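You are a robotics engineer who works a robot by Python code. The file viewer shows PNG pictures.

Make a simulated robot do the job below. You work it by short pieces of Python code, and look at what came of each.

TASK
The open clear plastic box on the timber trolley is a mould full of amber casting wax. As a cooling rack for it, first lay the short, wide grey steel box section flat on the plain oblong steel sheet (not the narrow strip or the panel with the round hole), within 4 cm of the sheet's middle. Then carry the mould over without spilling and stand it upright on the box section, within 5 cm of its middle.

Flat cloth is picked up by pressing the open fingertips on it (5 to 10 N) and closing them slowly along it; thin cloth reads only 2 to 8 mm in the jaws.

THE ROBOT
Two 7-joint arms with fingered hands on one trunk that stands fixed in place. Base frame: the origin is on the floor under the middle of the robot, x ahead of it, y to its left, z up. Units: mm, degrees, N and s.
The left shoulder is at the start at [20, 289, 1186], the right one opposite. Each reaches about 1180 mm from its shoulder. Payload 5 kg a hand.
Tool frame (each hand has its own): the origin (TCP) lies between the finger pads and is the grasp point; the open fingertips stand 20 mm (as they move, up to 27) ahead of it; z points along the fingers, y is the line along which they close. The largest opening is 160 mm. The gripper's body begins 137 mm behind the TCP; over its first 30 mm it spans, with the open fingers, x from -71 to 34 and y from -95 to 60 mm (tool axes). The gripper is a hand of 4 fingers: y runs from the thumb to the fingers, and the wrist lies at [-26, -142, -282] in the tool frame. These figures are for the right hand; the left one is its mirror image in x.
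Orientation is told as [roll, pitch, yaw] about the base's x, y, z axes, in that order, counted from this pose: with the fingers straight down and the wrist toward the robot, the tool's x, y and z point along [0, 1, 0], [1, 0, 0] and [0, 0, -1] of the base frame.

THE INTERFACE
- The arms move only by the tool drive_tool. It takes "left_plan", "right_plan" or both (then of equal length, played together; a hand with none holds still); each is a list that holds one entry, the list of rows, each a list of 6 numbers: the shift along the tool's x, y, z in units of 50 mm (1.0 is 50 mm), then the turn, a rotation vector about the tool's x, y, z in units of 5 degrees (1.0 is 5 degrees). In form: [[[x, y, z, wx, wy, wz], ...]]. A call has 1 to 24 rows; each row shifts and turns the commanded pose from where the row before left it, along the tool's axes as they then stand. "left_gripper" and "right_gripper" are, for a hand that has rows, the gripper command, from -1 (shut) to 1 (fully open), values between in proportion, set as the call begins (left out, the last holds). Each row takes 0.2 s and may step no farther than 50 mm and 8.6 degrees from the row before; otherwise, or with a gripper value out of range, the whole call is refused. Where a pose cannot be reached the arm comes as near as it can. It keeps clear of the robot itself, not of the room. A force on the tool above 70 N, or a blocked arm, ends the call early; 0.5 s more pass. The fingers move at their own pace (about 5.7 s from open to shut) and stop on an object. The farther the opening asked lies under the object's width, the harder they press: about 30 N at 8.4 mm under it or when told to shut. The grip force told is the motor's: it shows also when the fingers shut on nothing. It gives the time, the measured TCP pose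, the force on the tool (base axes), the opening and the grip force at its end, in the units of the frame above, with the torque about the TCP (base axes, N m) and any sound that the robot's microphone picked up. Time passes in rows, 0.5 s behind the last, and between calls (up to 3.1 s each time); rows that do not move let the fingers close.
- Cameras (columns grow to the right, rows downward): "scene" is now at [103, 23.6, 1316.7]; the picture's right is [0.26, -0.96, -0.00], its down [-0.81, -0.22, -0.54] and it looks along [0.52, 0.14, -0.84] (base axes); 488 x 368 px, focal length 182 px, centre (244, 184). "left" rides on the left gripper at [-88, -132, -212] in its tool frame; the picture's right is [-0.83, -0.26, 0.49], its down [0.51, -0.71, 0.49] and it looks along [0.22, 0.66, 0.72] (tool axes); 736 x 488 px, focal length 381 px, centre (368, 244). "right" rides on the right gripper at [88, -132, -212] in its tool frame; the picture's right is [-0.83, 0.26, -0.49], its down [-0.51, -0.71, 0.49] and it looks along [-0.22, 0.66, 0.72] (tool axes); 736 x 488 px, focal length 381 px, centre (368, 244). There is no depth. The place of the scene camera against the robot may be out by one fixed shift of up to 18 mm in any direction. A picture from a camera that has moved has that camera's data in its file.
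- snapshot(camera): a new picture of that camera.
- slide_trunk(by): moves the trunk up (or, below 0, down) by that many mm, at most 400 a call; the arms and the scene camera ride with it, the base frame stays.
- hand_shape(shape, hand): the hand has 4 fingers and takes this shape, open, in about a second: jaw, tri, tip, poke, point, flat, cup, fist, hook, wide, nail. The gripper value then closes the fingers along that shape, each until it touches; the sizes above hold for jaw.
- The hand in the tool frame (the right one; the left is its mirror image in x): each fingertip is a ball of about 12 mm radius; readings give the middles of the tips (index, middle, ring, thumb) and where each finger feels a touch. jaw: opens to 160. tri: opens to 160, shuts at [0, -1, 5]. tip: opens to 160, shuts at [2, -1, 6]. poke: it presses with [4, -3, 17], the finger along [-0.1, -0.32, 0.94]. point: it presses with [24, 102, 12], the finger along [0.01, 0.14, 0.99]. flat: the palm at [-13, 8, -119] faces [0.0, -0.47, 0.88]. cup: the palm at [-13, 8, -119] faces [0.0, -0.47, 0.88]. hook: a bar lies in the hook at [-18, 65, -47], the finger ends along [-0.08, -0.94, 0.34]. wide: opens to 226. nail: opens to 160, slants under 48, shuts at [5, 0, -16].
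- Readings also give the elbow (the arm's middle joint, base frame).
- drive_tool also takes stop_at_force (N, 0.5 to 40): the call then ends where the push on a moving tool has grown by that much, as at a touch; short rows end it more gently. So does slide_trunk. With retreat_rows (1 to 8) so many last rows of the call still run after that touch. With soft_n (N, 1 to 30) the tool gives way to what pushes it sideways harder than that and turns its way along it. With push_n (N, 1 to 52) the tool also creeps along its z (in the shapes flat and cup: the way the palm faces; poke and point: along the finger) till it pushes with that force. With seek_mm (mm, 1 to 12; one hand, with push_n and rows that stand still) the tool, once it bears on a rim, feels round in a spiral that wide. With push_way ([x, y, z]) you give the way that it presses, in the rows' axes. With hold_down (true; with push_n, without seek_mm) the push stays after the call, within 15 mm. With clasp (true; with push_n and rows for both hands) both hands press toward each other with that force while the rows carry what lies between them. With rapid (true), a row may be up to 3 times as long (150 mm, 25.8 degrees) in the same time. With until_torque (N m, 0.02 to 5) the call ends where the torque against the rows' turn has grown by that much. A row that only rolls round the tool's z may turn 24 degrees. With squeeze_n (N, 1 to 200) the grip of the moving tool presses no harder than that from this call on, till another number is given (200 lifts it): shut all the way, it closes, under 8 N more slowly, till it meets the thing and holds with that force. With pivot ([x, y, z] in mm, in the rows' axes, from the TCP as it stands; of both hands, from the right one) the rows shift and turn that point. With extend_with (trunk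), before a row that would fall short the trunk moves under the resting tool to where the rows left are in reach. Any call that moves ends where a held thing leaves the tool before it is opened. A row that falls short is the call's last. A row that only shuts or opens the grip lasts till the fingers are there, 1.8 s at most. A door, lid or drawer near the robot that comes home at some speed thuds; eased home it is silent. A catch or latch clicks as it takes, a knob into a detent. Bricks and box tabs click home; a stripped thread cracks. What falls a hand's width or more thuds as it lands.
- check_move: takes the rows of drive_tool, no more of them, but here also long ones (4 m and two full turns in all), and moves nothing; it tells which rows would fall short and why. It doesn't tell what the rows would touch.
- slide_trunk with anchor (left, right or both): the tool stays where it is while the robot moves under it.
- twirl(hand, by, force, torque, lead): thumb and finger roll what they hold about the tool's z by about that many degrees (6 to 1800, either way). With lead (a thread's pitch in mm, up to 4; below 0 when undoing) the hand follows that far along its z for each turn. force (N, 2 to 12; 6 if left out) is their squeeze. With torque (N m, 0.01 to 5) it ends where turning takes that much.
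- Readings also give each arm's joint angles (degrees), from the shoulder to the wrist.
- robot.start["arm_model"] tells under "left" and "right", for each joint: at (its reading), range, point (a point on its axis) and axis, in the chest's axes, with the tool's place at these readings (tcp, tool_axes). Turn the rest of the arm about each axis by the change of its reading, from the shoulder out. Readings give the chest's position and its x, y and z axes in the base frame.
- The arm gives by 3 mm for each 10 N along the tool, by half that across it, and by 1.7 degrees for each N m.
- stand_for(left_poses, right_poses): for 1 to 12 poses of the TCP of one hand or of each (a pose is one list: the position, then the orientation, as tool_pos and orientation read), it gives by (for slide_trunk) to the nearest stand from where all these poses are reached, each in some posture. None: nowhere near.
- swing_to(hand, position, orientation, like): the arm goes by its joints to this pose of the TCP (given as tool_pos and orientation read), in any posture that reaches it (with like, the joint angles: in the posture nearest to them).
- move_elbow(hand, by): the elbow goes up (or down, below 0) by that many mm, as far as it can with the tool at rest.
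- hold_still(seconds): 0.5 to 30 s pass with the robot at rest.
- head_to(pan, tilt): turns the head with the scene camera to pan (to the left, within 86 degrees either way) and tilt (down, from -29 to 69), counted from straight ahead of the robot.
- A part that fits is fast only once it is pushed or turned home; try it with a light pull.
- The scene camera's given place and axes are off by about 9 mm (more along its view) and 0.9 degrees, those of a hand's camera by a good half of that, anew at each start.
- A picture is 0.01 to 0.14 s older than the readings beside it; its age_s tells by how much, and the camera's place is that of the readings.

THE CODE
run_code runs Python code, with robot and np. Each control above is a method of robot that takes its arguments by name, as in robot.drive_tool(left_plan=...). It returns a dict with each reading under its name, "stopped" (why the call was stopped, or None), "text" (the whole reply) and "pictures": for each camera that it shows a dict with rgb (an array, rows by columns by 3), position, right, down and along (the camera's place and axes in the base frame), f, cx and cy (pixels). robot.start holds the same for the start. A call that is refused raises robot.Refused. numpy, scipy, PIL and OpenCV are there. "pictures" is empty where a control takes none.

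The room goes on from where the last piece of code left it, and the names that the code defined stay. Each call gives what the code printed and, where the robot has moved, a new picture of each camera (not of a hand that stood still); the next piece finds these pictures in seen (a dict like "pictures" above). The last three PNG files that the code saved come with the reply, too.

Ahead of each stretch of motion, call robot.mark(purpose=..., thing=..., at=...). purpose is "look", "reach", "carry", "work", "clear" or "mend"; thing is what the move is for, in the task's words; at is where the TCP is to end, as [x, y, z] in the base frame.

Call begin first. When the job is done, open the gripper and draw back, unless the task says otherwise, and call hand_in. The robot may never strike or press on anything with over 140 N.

Request:
begin()

```text
The code runs in /workdir/runs/start0.
t: 0.0
left_tool_pos: [681.7, 264.1, 1035.6]
left_orientation: [0.0, 0.1, -0.2]
left_ft_force: [0.1, 0.1, -0.2]
left_wrist_torque: [-0.01, 0.02, -0.07]
left_gripper_width: 159.4
left_grip_force: 0.1
left_shape: jaw
left_fingertips: [[-10.6, 91.5, 4.8], [19.5, 91.4, 6.1], [48.3, 92.6, 0.2], [-0.3, -92.8, 3.3]]
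left_joint angles: [158.7, 0.1, -0.1, 113.8, 0.3, -7.6, -0.4]
left_elbow: [212.4, 291.3, 1589.7]
right_tool_pos: [632.7, -218.1, 999.0]
right_orientation: [0.0, 0.1, 0.0]
right_ft_force: [-0.2, 0.3, 0.1]
right_wrist_torque: [0.0, -0.01, 0.0]
right_gripper_width: 159.7
right_grip_force: 0.0
right_shape: jaw
right_fingertips: [[11.7, 91.6, 4.8], [-19.3, 92.7, 6.3], [-47.9, 93.6, -0.5], [0.3, -93.3, 3.3]]
right_joint angles: [160.1, -5.1, 3.2, 122.6, 8.3, -0.1, -2.3]
right_elbow: [202.6, -245.9, 1594.3]
trunk travel left (down, up): [-187.0, 503.0]
chest position: [7.9, -0.0, 1185.8]
chest axes: [[1.0, -0.0004, -0.0066], [0.0004, 1.0, -0.0004], [0.0066, 0.0004, 1.0]]
head pan, tilt: [15.4, 56.8]
at 0 s; pictures: scene, right, left
```

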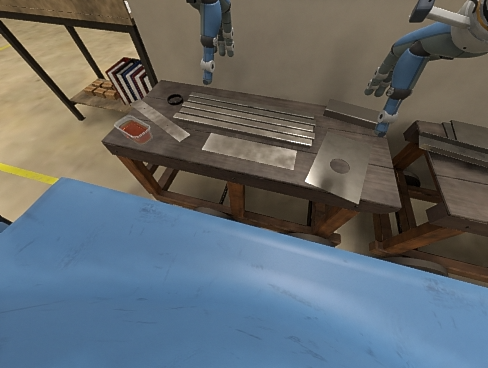

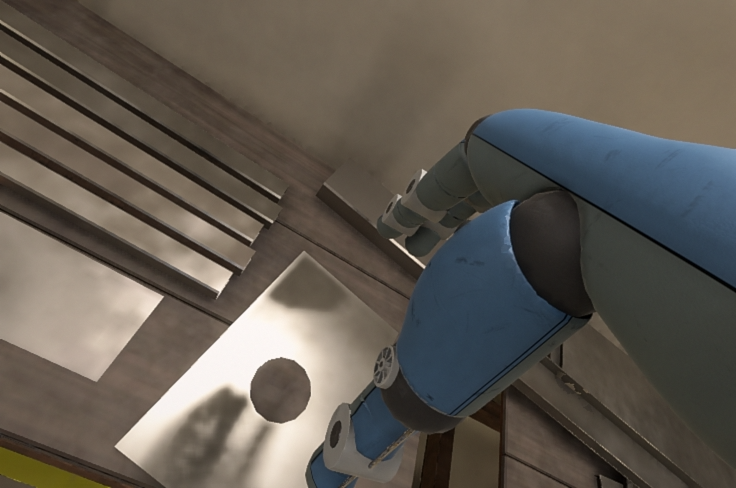

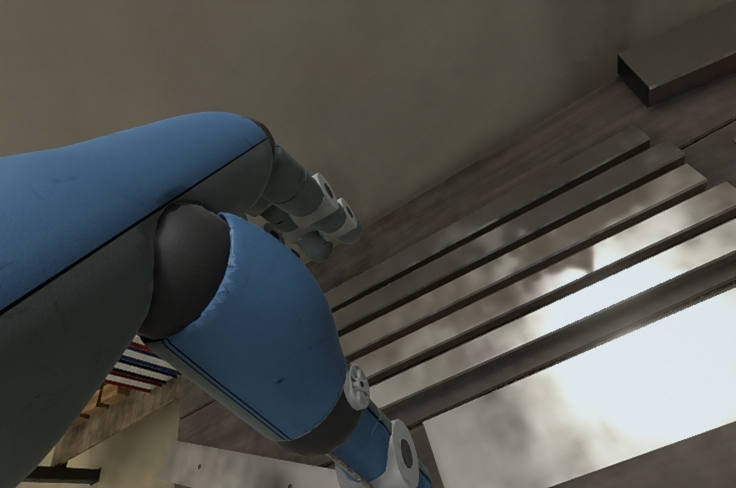

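```python
from PIL import Image
import json
print(robot.start.keys())
P=robot.start['pictures']
for k,v in P.items():
    print(k,{a:(b if a!='rgb' else b.shape) for a,b in v.items()})
    Image.fromarray(v['rgb']).save(f'start_{k}.png')
print(json.dumps(robot.start['arm_model']))
im=Image.fromarray(P['scene']['rgb']).crop((90,60,420,240)).resize((1650,900),Image.LANCZOS); im.save('a.png')
```

```text
dict_keys(['stopped', 'text', 't', 'left_tool_pos', 'left_orientation', 'left_ft_force', 'left_wrist_torque', 'left_gripper_width', 'left_grip_force', 'left_shape', 'left_fingertips', 'left_joint angles', 'left_elbow', 'right_tool_pos', 'right_orientation', 'right_ft_force', 'right_wrist_torque', 'right_gripper_width', 'right_grip_force', 'right_shape', 'right_fingertips', 'right_joint angles', 'right_elbow', 'trunk travel left (down, up)', 'chest position', 'chest axes', 'head pan, tilt', 'pictures', 'arm_model'])
scene {'position': array([ 103. ,   23.6, 1316.7]), 'right': array([ 0.2648, -0.9643, -0.0014]), 'down': array([-0.8102, -0.2217, -0.5426]), 'along': array([ 0.5229,  0.1448, -0.84  ]), 'f': 182.4, 'cx': 244.0, 'cy': 184.0, 'age_s': 0.019, 'rgb': (368, 488, 3)}
right {'position': array([ 501.2, -129.3, 1211.5]), 'right': array([ 0.2582, -0.8342,  0.4874]), 'down': array([-0.7103, -0.5058, -0.4894]), 'along': array([ 0.6548, -0.2198, -0.7232]), 'f': 380.9, 'cx': 368.0, 'cy': 244.0, 'age_s': 0.029, 'rgb': (488, 736, 3)}
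left {'position': array([ 550.1,  178.3, 1247.9]), 'right': array([-0.2594, -0.834 , -0.4869]), 'down': array([-0.7098,  0.5065, -0.4895]), 'along': array([ 0.6549,  0.2187, -0.7234]), 'f': 380.9, 'cx': 368.0, 'cy': 244.0, 'age_s': 0.048, 'rgb': (488, 736, 3)}
{"left": {"at": [158.72, 0.14, -0.1, 113.8, 0.25, -7.61, -0.44], "range": [[-66.0, 170.0], [-23.0, 147.0], [-147.0, 147.0], [2.0, 144.0], [-164.0, 164.0], [-115.0, 115.0], [-172.0, 172.0]], "point": [[12.2, 207.8, 1.1], [12.2, 288.6, 1.1], [60.0, 288.9, 126.4], [204.1, 289.6, 406.5], [322.3, 289.9, 338.2], [521.9, 290.1, 140.8], [555.5, 290.1, 97.3]], "axis": [[0.0, -1.0, -0.0004], [-0.9342, -0.0001, 0.3567], [-0.3567, -0.0021, -0.9342], [-0.0026, 1.0, -0.0013], [-0.7108, -0.0009, 0.7033], [0.0057, -1.0, 0.0044], [-0.6114, 0.0, 0.7913]], "slides": [false, false, false, false, false, false, false], "tcp": [667.7, 263.8, -139.4], "tool_axes": [[0.0005, 1.0, 0.0004], [0.9999, -0.0005, 0.0121], [0.0121, 0.0004, -0.9999]]}, "right": {"at": [160.12, -5.08, 3.24, 122.57, 8.32, -0.09, -2.28], "range": [[-66.0, 170.0], [-23.0, 147.0], [-147.0, 147.0], [2.0, 144.0], [-164.0, 164.0], [-115.0, 115.0], [-172.0, 172.0]], "point": [[12.2, -208.7, 0.9], [12.2, -289.5, 0.9], [56.8, -277.7, 126.9], [193.4, -248.1, 409.1], [301.6, -244.5, 325.8], [473.6, -244.5, 104.0], [507.2, -244.5, 60.5]], "axis": [[0.0, -1.0, -0.0004], [0.9426, 0.0001, -0.3338], [0.3325, 0.0882, 0.939], [-0.0828, 0.9945, -0.0641], [0.6127, 0.0, -0.7903], [-0.0319, -0.9992, -0.0247], [0.6115, 0.0001, -0.7913]], "slides": [false, false, false, false, false, false, false], "tcp": [619.4, -218.0, -176.2], "tool_axes": [[0.0003, 1.0, 0.0004], [0.9999, -0.0003, 0.0121], [0.0121, 0.0004, -0.9999]]}}
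at 0 s; pictures: start_right.png, start_left.png, a.png
```

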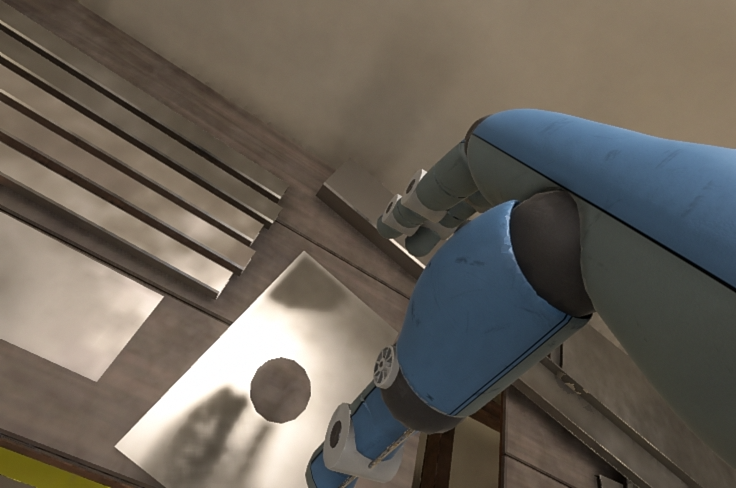

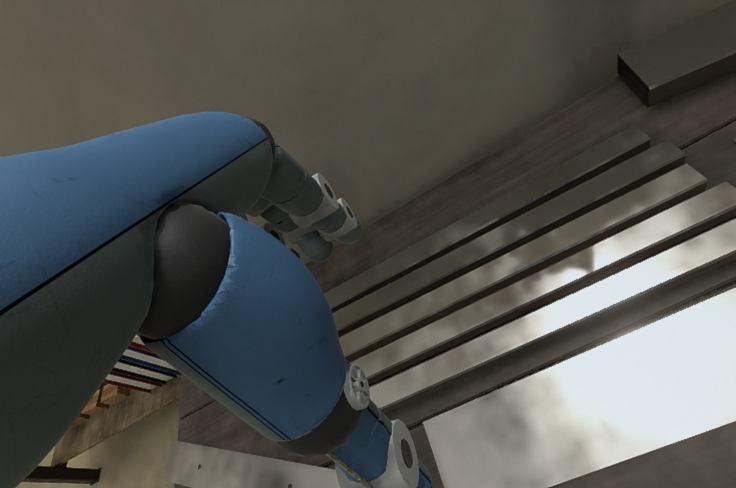

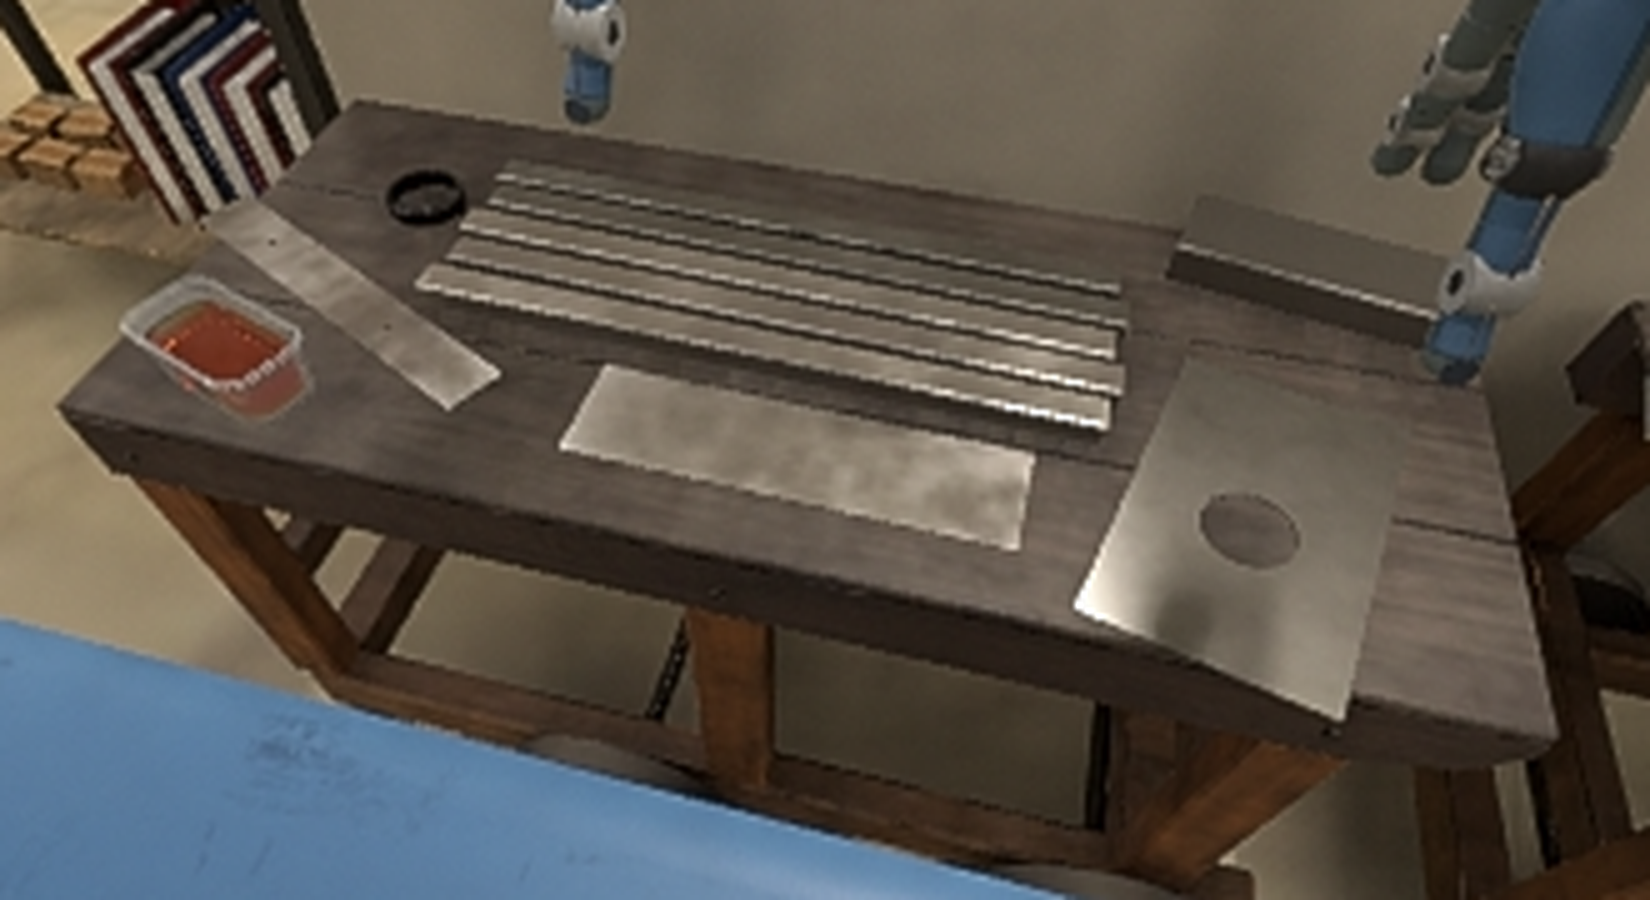

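```python
import cv2
from PIL import ImageDraw
from scipy.spatial.transform import Rotation as Rot
def ray(c,u,v):
    d=np.array(c['along'])+np.array(c['right'])*(u-c['cx'])/c['f']+np.array(c['down'])*(v-c['cy'])/c['f']
    return np.array(c['position'],float),d/np.linalg.norm(d)
def onz(c,u,v,z):
    o,d=ray(c,u,v); return o+d*(z-o[2])/d[2]
def tri(obs):
    A=np.zeros((3,3));b=np.zeros(3);R=[]
    for c,u,v in obs:
        o,d=ray(c,u,v);M=np.eye(3)-np.outer(d,d);A+=M;b+=M@o;R.append((o,M))
    p=np.linalg.solve(A,b)
    return p.round(1),[round(float(np.linalg.norm(M@(p-o))),1) for o,M in R]
def proj(c,p):
    q=np.array(p,float)-c['position'];z=q@c['along']
    return np.stack([c['cx']+c['f']*(q@c['right'])/z,c['cy']+c['f']*(q@c['down'])/z],-1)
def zoom(c,box,s,name,gamma=1.0,step=10,pts=None,lines=None):
    a=c['rgb'].astype(float)/255
    a=(a**gamma*255).astype(np.uint8)
    im=Image.fromarray(a).crop(box).resize(((box[2]-box[0])*s,(box[3]-box[1])*s),Image.BICUBIC)
    d=ImageDraw.Draw(im)
    for u in range(-(-box[0]//step)*step,box[2],step):
        x=(u-box[0])*s; d.line([(x,0),(x,8)],fill=(0,255,0)); d.text((x+2,8),str(u),fill=(0,255,0))
    for v in range(-(-box[1]//step)*step,box[3],step):
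        y=(v-box[1])*s; d.line([(0,y),(8,y)],fill=(0,255,0)); d.text((10,y-4),str(v),fill=(0,255,0))
    if pts is not None:
        for p in pts:
            u,v=proj(c,p);x=(u-box[0])*s;y=(v-box[1])*s
            d.ellipse([x-3,y-3,x+3,y+3],outline=(255,0,255))
    if lines is not None:
        for L in lines:
            uv=(proj(c,np.array(L))-np.array(box[:2]))*s
            d.line([tuple(x) for x in uv],fill=(0,255,255))
    im.save(name)
zoom(P['left'],(590,0,736,220),6,'a.png',0.7)
zoom(P['right'],(200,130,450,320),5,'b.png',0.8)
zoom(P['scene'],(290,85,410,165),11,'c.png',0.8)
```

```text
at 0 s; pictures: a.png, b.png, c.png
```

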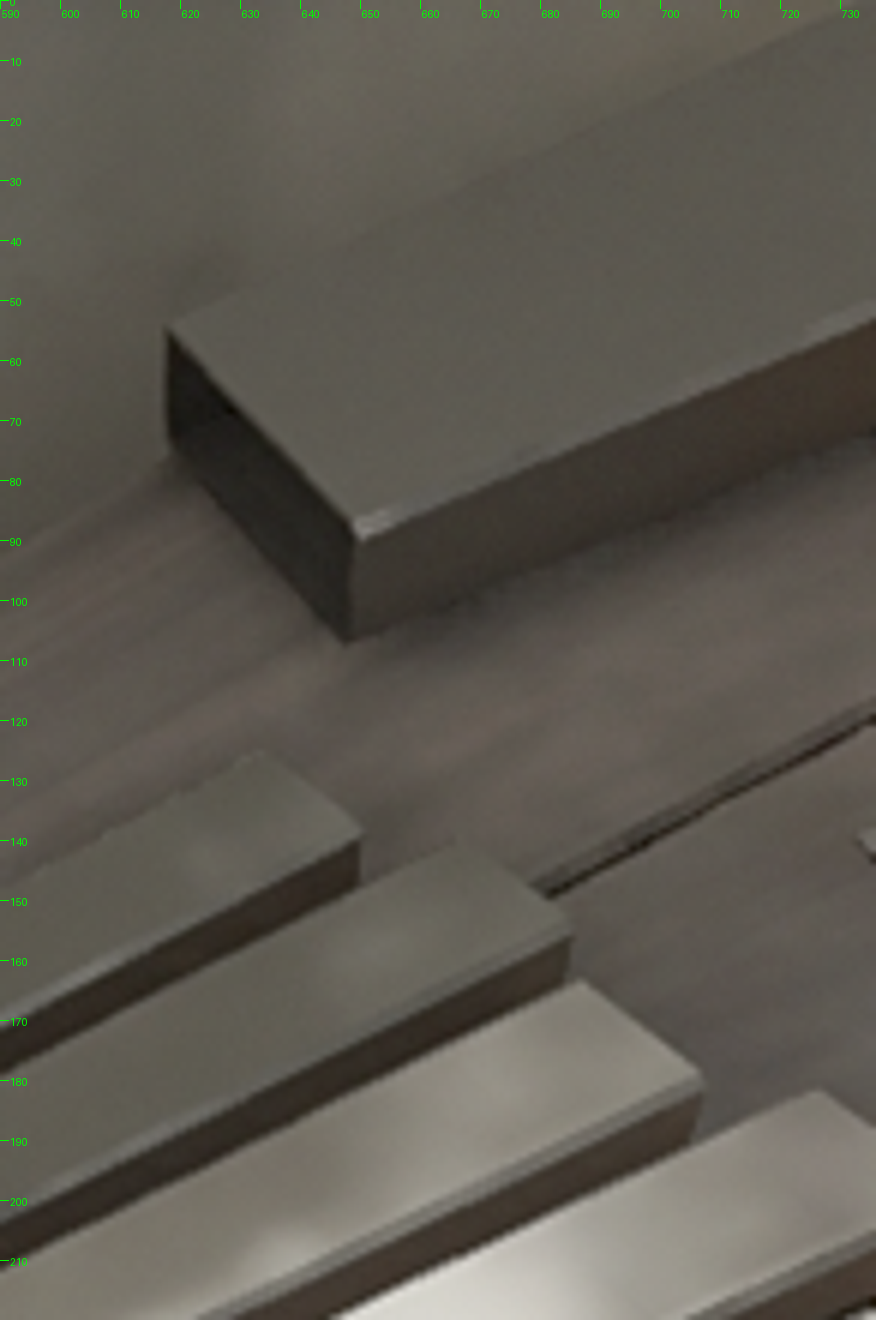

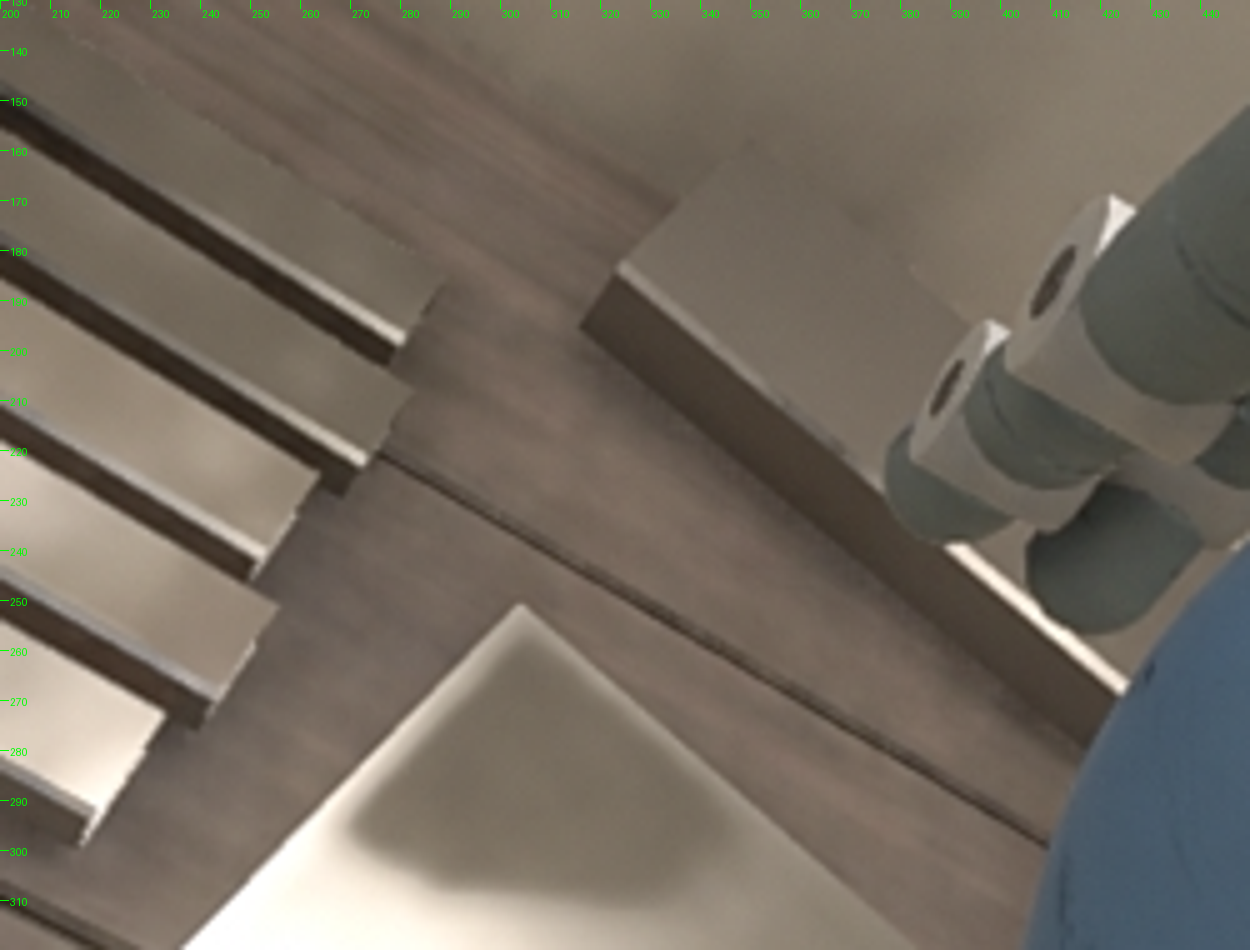

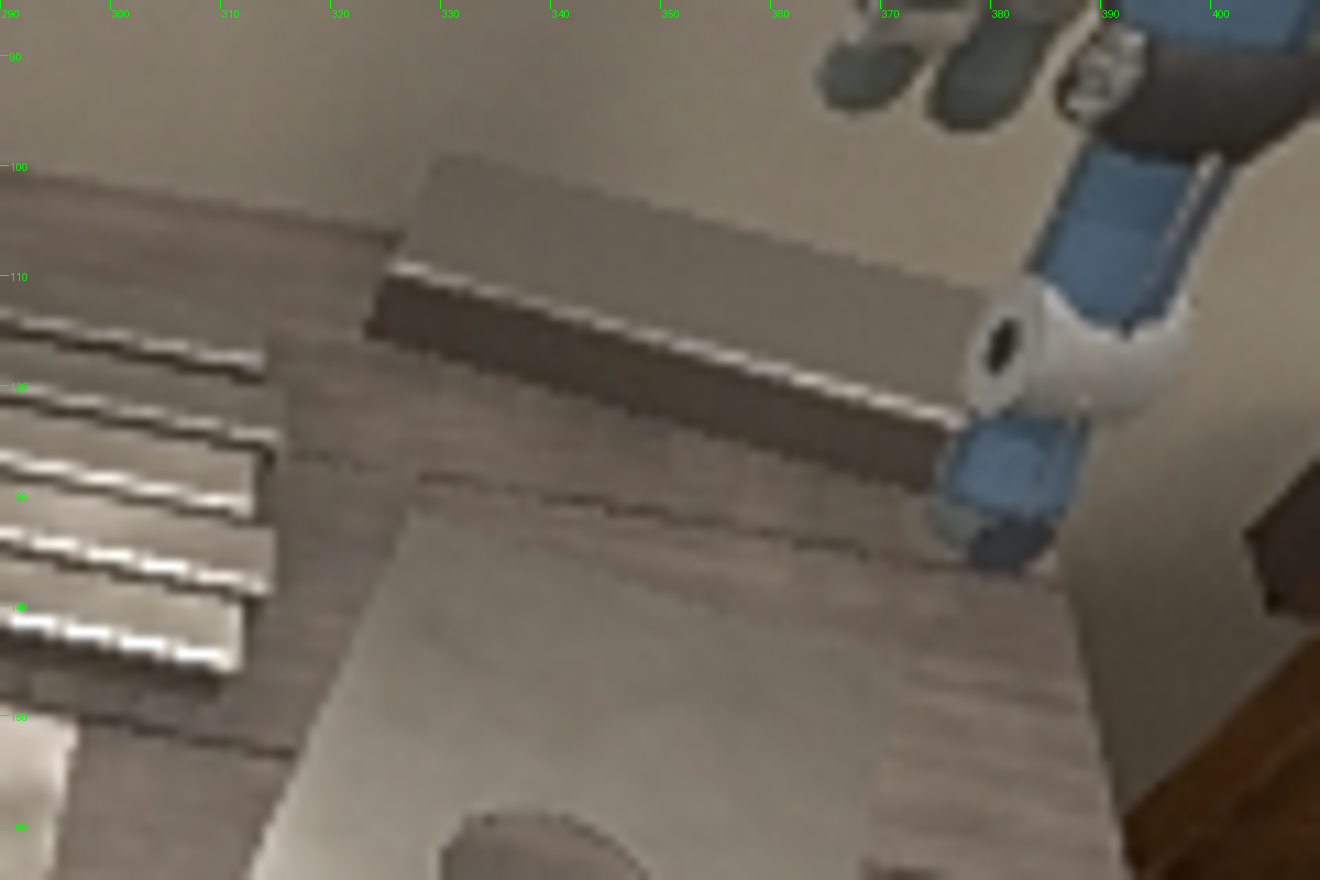

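```python
S,L,R=P['scene'],P['left'],P['right']
print('box top near-left',tri([(L,649,89),(R,324,183.5)]),tri([(L,649,89),(R,324,183.5),(S,325.3,109)]))
print('box bot near-left',tri([(L,648,107.5),(R,316,195)]),tri([(L,648,107.5),(R,316,195),(S,323,115.3)]))
print('box top far-left',tri([(L,617.5,54),(R,350,159)]),tri([(L,617.5,54),(R,350,159),(S,329.8,98.5)]))
print('panel corner',tri([(L,732.5,139),(R,304,250.5)]),tri([(S,327.5,131),(R,304,250.5)]))
print('bar1',tri([(L,650,139),(R,281,198.5)]))
print('bar2',tri([(L,685.5,155),(R,273,223)]))
print('bar3',tri([(L,707,180),(R,252,243)]))
print('sheet FR',tri([(S,297,151),(R,164,296)]))
print('sheet NR',tri([(S,294,169.6),(R,97,381)]))
print('sheet FL',tri([(S,211.2,133),(L,424,423)]))
print('panel NL',tri([(S,305,181.4),(R,115,446)]))
zoom(S,(95,95,200,160),12,'a.png',0.8,5)
zoom(S,(190,120,310,185),11,'b.png',0.8,5)
```

```text
box top near-left (array([ 968.9, -156. ,  761.7]), [3.7, 3.7]) (array([ 964.2, -151.8,  768.3]), [4.3, 5.0, 4.3])
box bot near-left (array([ 968.3, -155.3,  727.7]), [4.5, 4.5]) (array([ 964.7, -152.3,  733.2]), [5.1, 4.9, 3.1])
box top far-left (array([1063.6, -176.4,  761.9]), [1.9, 1.9]) (array([1057. , -171.4,  769.4]), [2.7, 4.7, 5.1])
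panel corner (array([ 853.5, -180.7,  725.7]), [4.6, 4.6]) (array([ 858.6, -179. ,  728.5]), [3.1, 3.1])
bar1 (array([ 904.5, -109.7,  745. ]), [4.6, 4.6])
bar2 (array([ 854.9, -119.1,  744.8]), [4.5, 4.5])
bar3 (array([ 809. , -109.5,  742.6]), [3.1, 3.1])
sheet FR (array([696.5, -54.2, 725. ]), [2.2, 2.2])
sheet NR (array([585.2, -53.3, 731.9]), [2.4, 2.4])
sheet FL (array([690.4, 342.7, 740.8]), [0.9, 0.9])
panel NL (array([ 541.6, -102.2,  728.8]), [2.9, 2.9])
at 0 s; pictures: a.png, b.png
```

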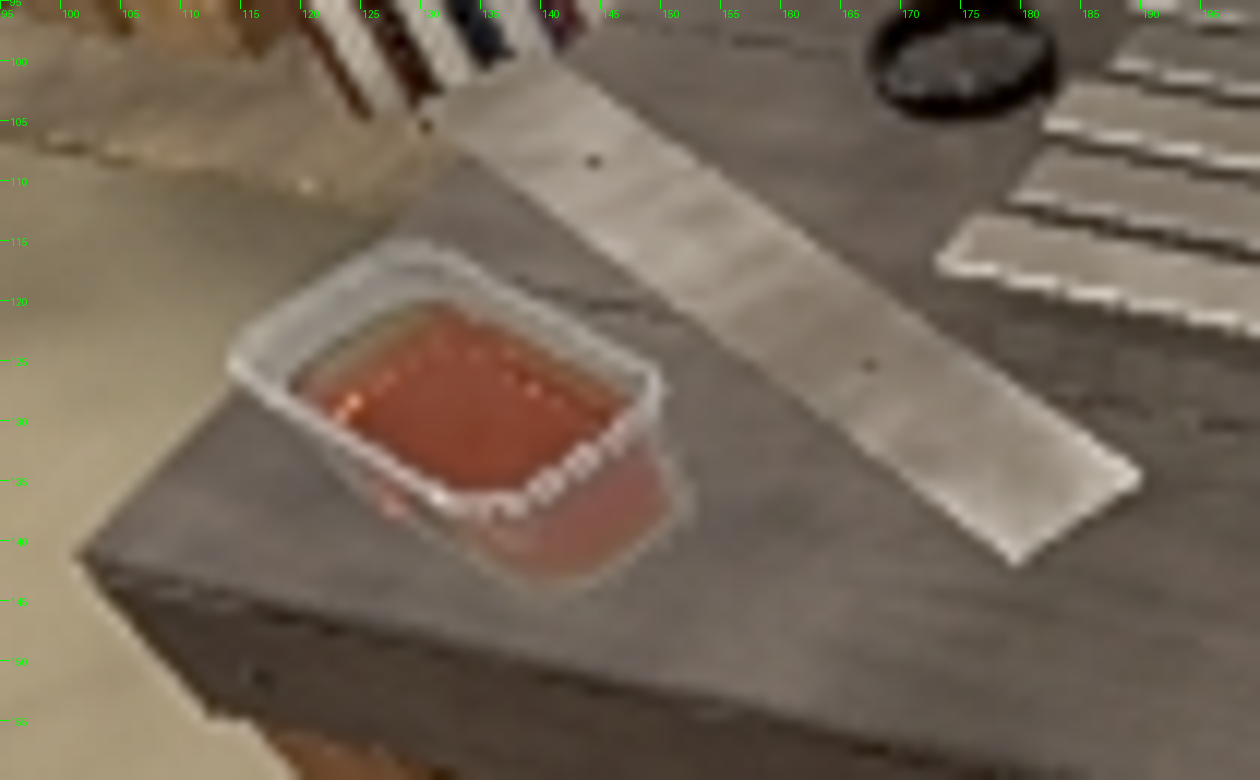

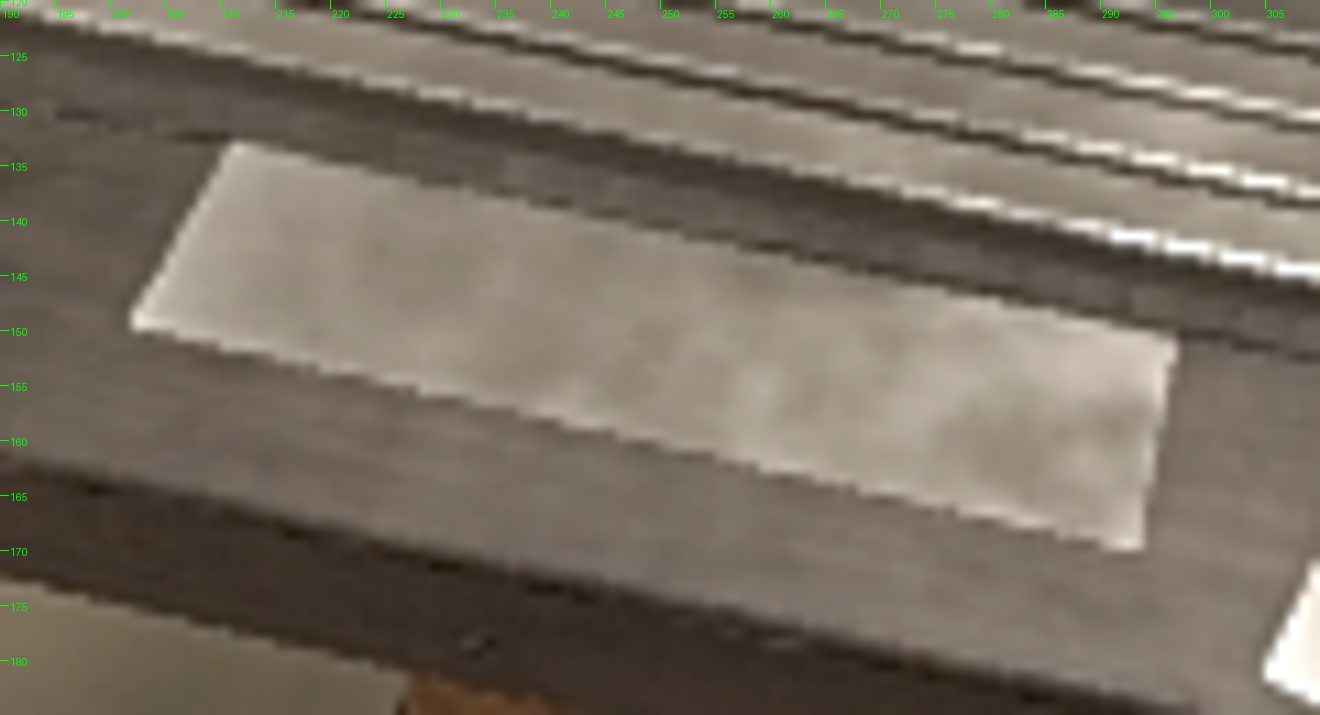

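```python
def ortho(c,z,xr,yr,s,name,gamma=0.8,grid=50,lines=None):
    xs=np.arange(xr[1],xr[0],-1/s);ys=np.arange(yr[1],yr[0],-1/s)
    X,Y=np.meshgrid(xs,ys,indexing='ij')
    pts=np.stack([X,Y,np.full_like(X,z)],-1)
    uv=proj(c,pts).astype(np.float32)-0.5
    beh=((pts-c['position'])@c['along'])<0; uv[beh]=-10
    a=cv2.remap(c['rgb'],uv[...,0],uv[...,1],cv2.INTER_CUBIC)
    a=((a/255.)**gamma*255).astype(np.uint8)
    im=Image.fromarray(a);d=ImageDraw.Draw(im)
    for x in range(-(-xr[0]//grid)*grid,xr[1],grid):
        d.text((0,(xr[1]-x)*s-5),str(x),fill=(0,255,0))
        for y in range(-(-yr[0]//grid)*grid,yr[1],grid):
            u,v=(yr[1]-y)*s,(xr[1]-x)*s
            d.line([(u-2,v),(u+2,v)],fill=(0,255,0));d.line([(u,v-2),(u,v+2)],fill=(0,255,0))
    for y in range(-(-yr[0]//grid)*grid,yr[1],grid): d.text(((yr[1]-y)*s-8,0),str(y),fill=(0,255,0))
    if lines is not None:
        for Ln in lines: d.line([((yr[1]-p[1])*s,(xr[1]-p[0])*s) for p in Ln],fill=(0,255,255))
    im.save(name)
ortho(S,728,(400,1200),(-600,950),1,'a.png')
ortho(R,728,(400,1200),(-600,950),1,'b.png')
ortho(L,728,(400,1200),(-600,950),1,'c.png')
for n,uv in dict(FL=(211,132.7),FR=(297,150.8),NR=(294,170),NL=(201.7,149.7)).items(): print(n,onz(S,*uv,729).round())
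for z in (790,800,810):
    print(z,[onz(S,*uv,z).round() for uv in [(112.5,125.3),(129,113.5),(152,126.5),(135.5,140)]])
print([onz(S,*uv,728).round() for uv in [(141,146.5),(154,137.5)]])
```

```text
FL [704. 350. 729.]
FR [695. -52. 729.]
NR [587. -52. 729.]
NL [592. 350. 729.]
790 [array([573., 746., 790.]), array([663., 725., 790.]), array([611., 576., 790.]), array([520., 598., 790.])]
800 [array([564., 732., 800.]), array([652., 712., 800.]), array([602., 566., 800.]), array([512., 587., 800.])]
810 [array([555., 719., 810.]), array([642., 699., 810.]), array([592., 555., 810.]), array([504., 576., 810.])]
[array([540., 618., 728.]), array([606., 592., 728.])]
at 0 s; pictures: a.png, b.png, c.png
```

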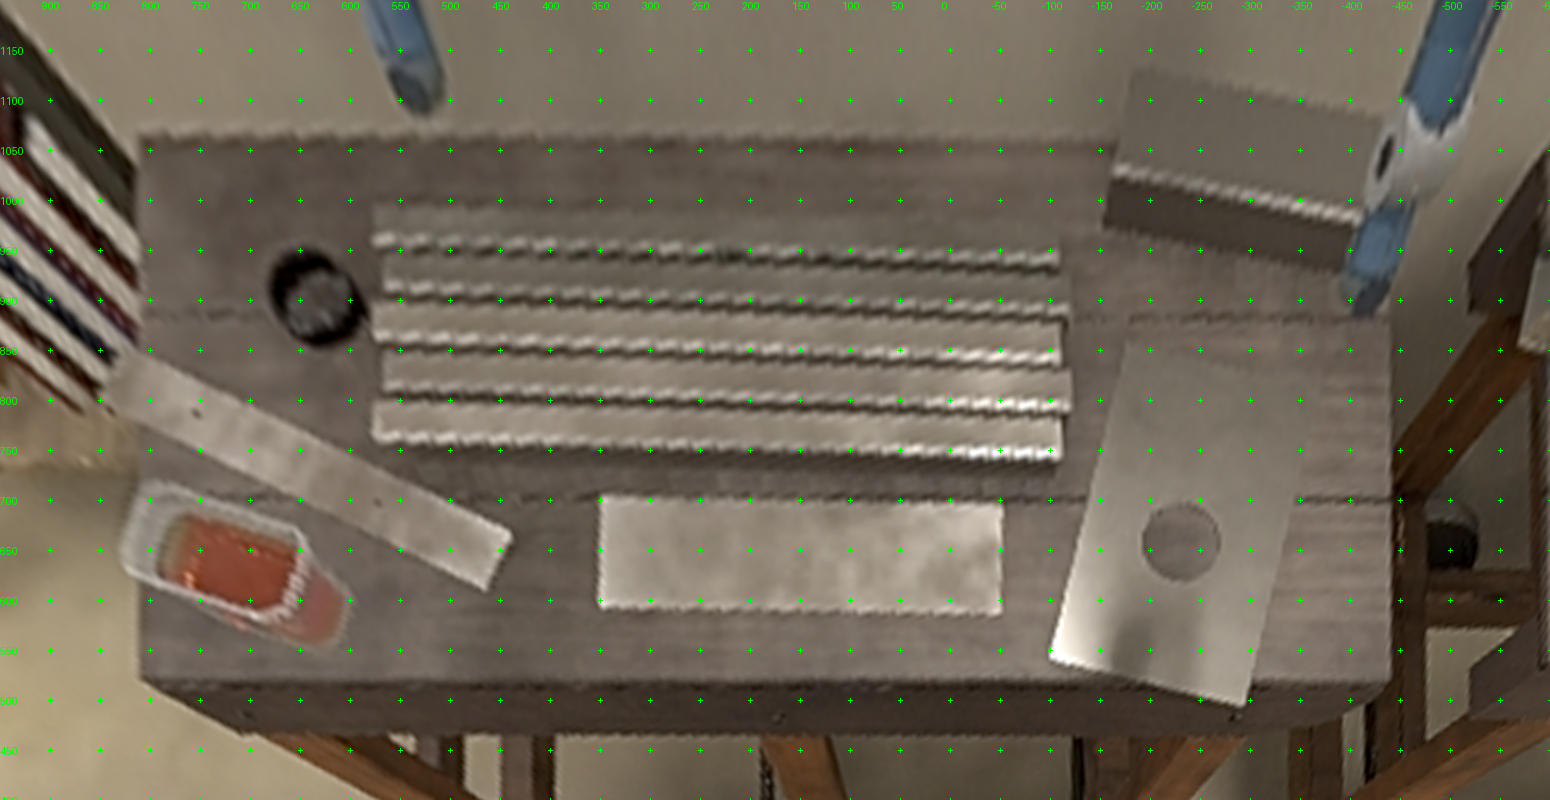

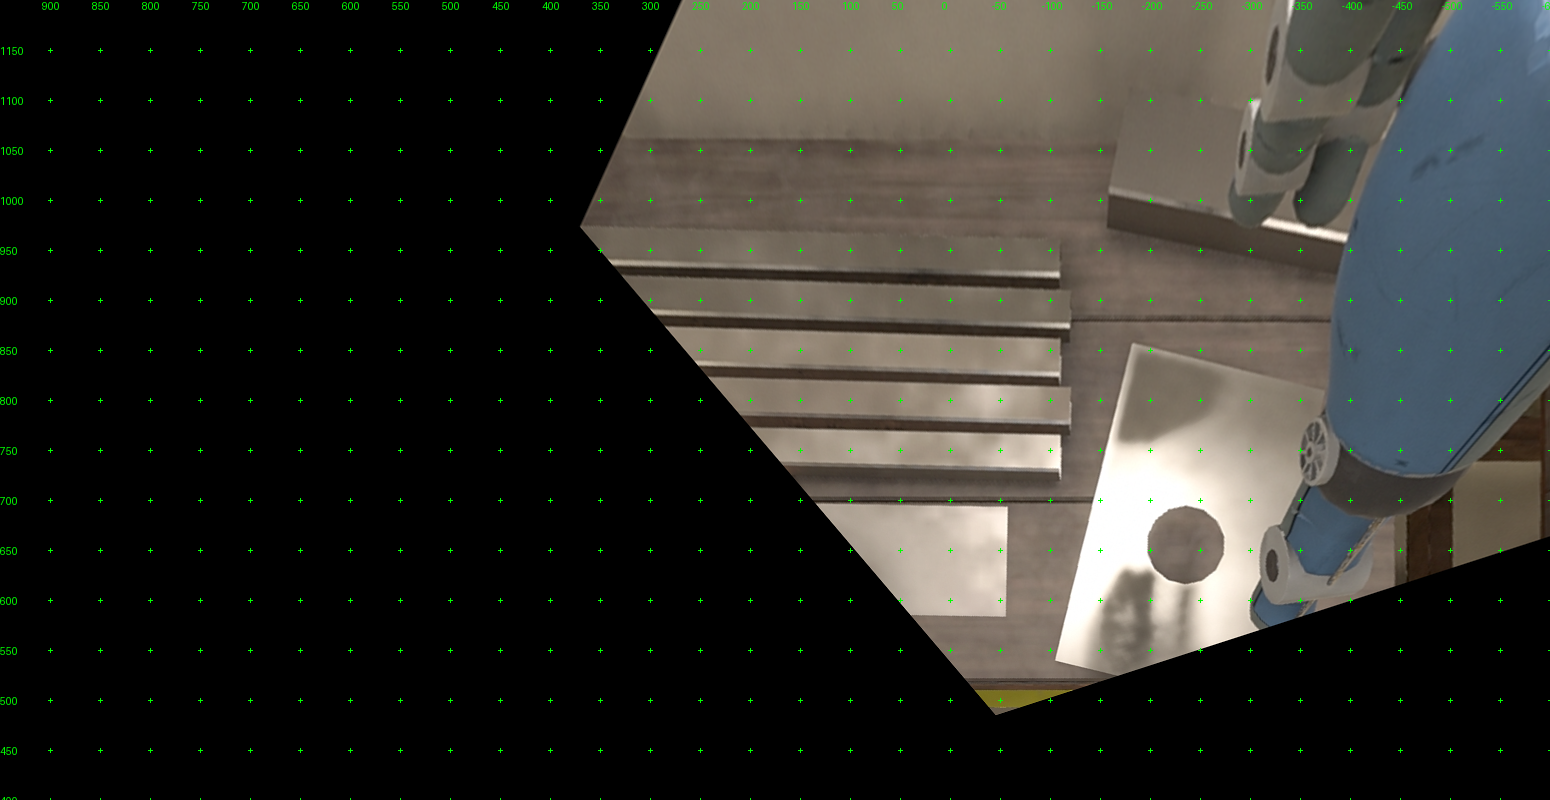

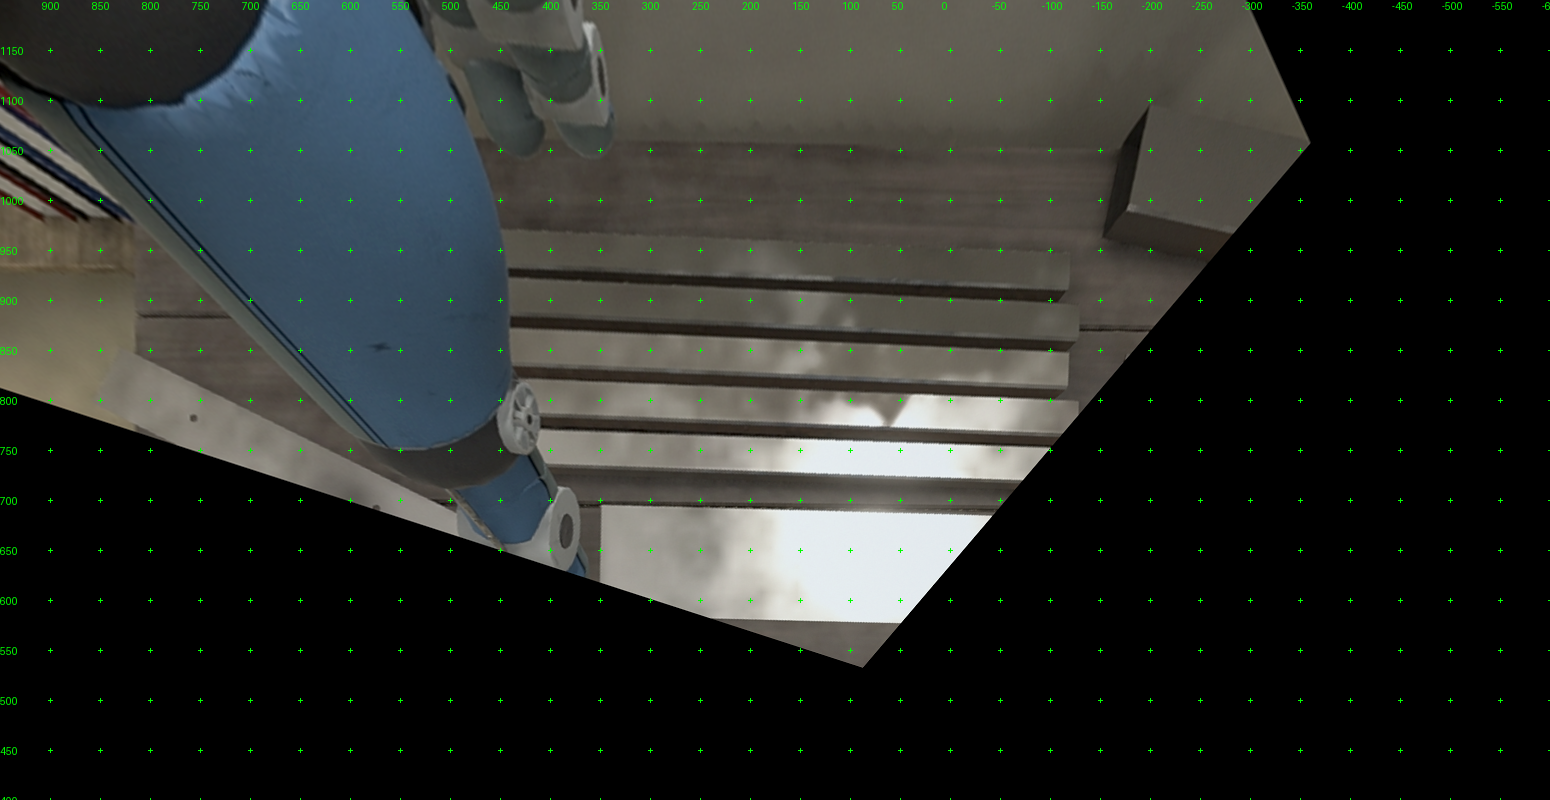

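```python
zoom(S,(0,0,488,300),3,'a.png',0.6,20)
zoom(S,(360,90,488,240),8,'b.png',0.5,10)
zoom(S,(40,0,220,130),8,'c.png',0.6,10)
```

```text
at 0 s; pictures: a.png, b.png, c.png
```

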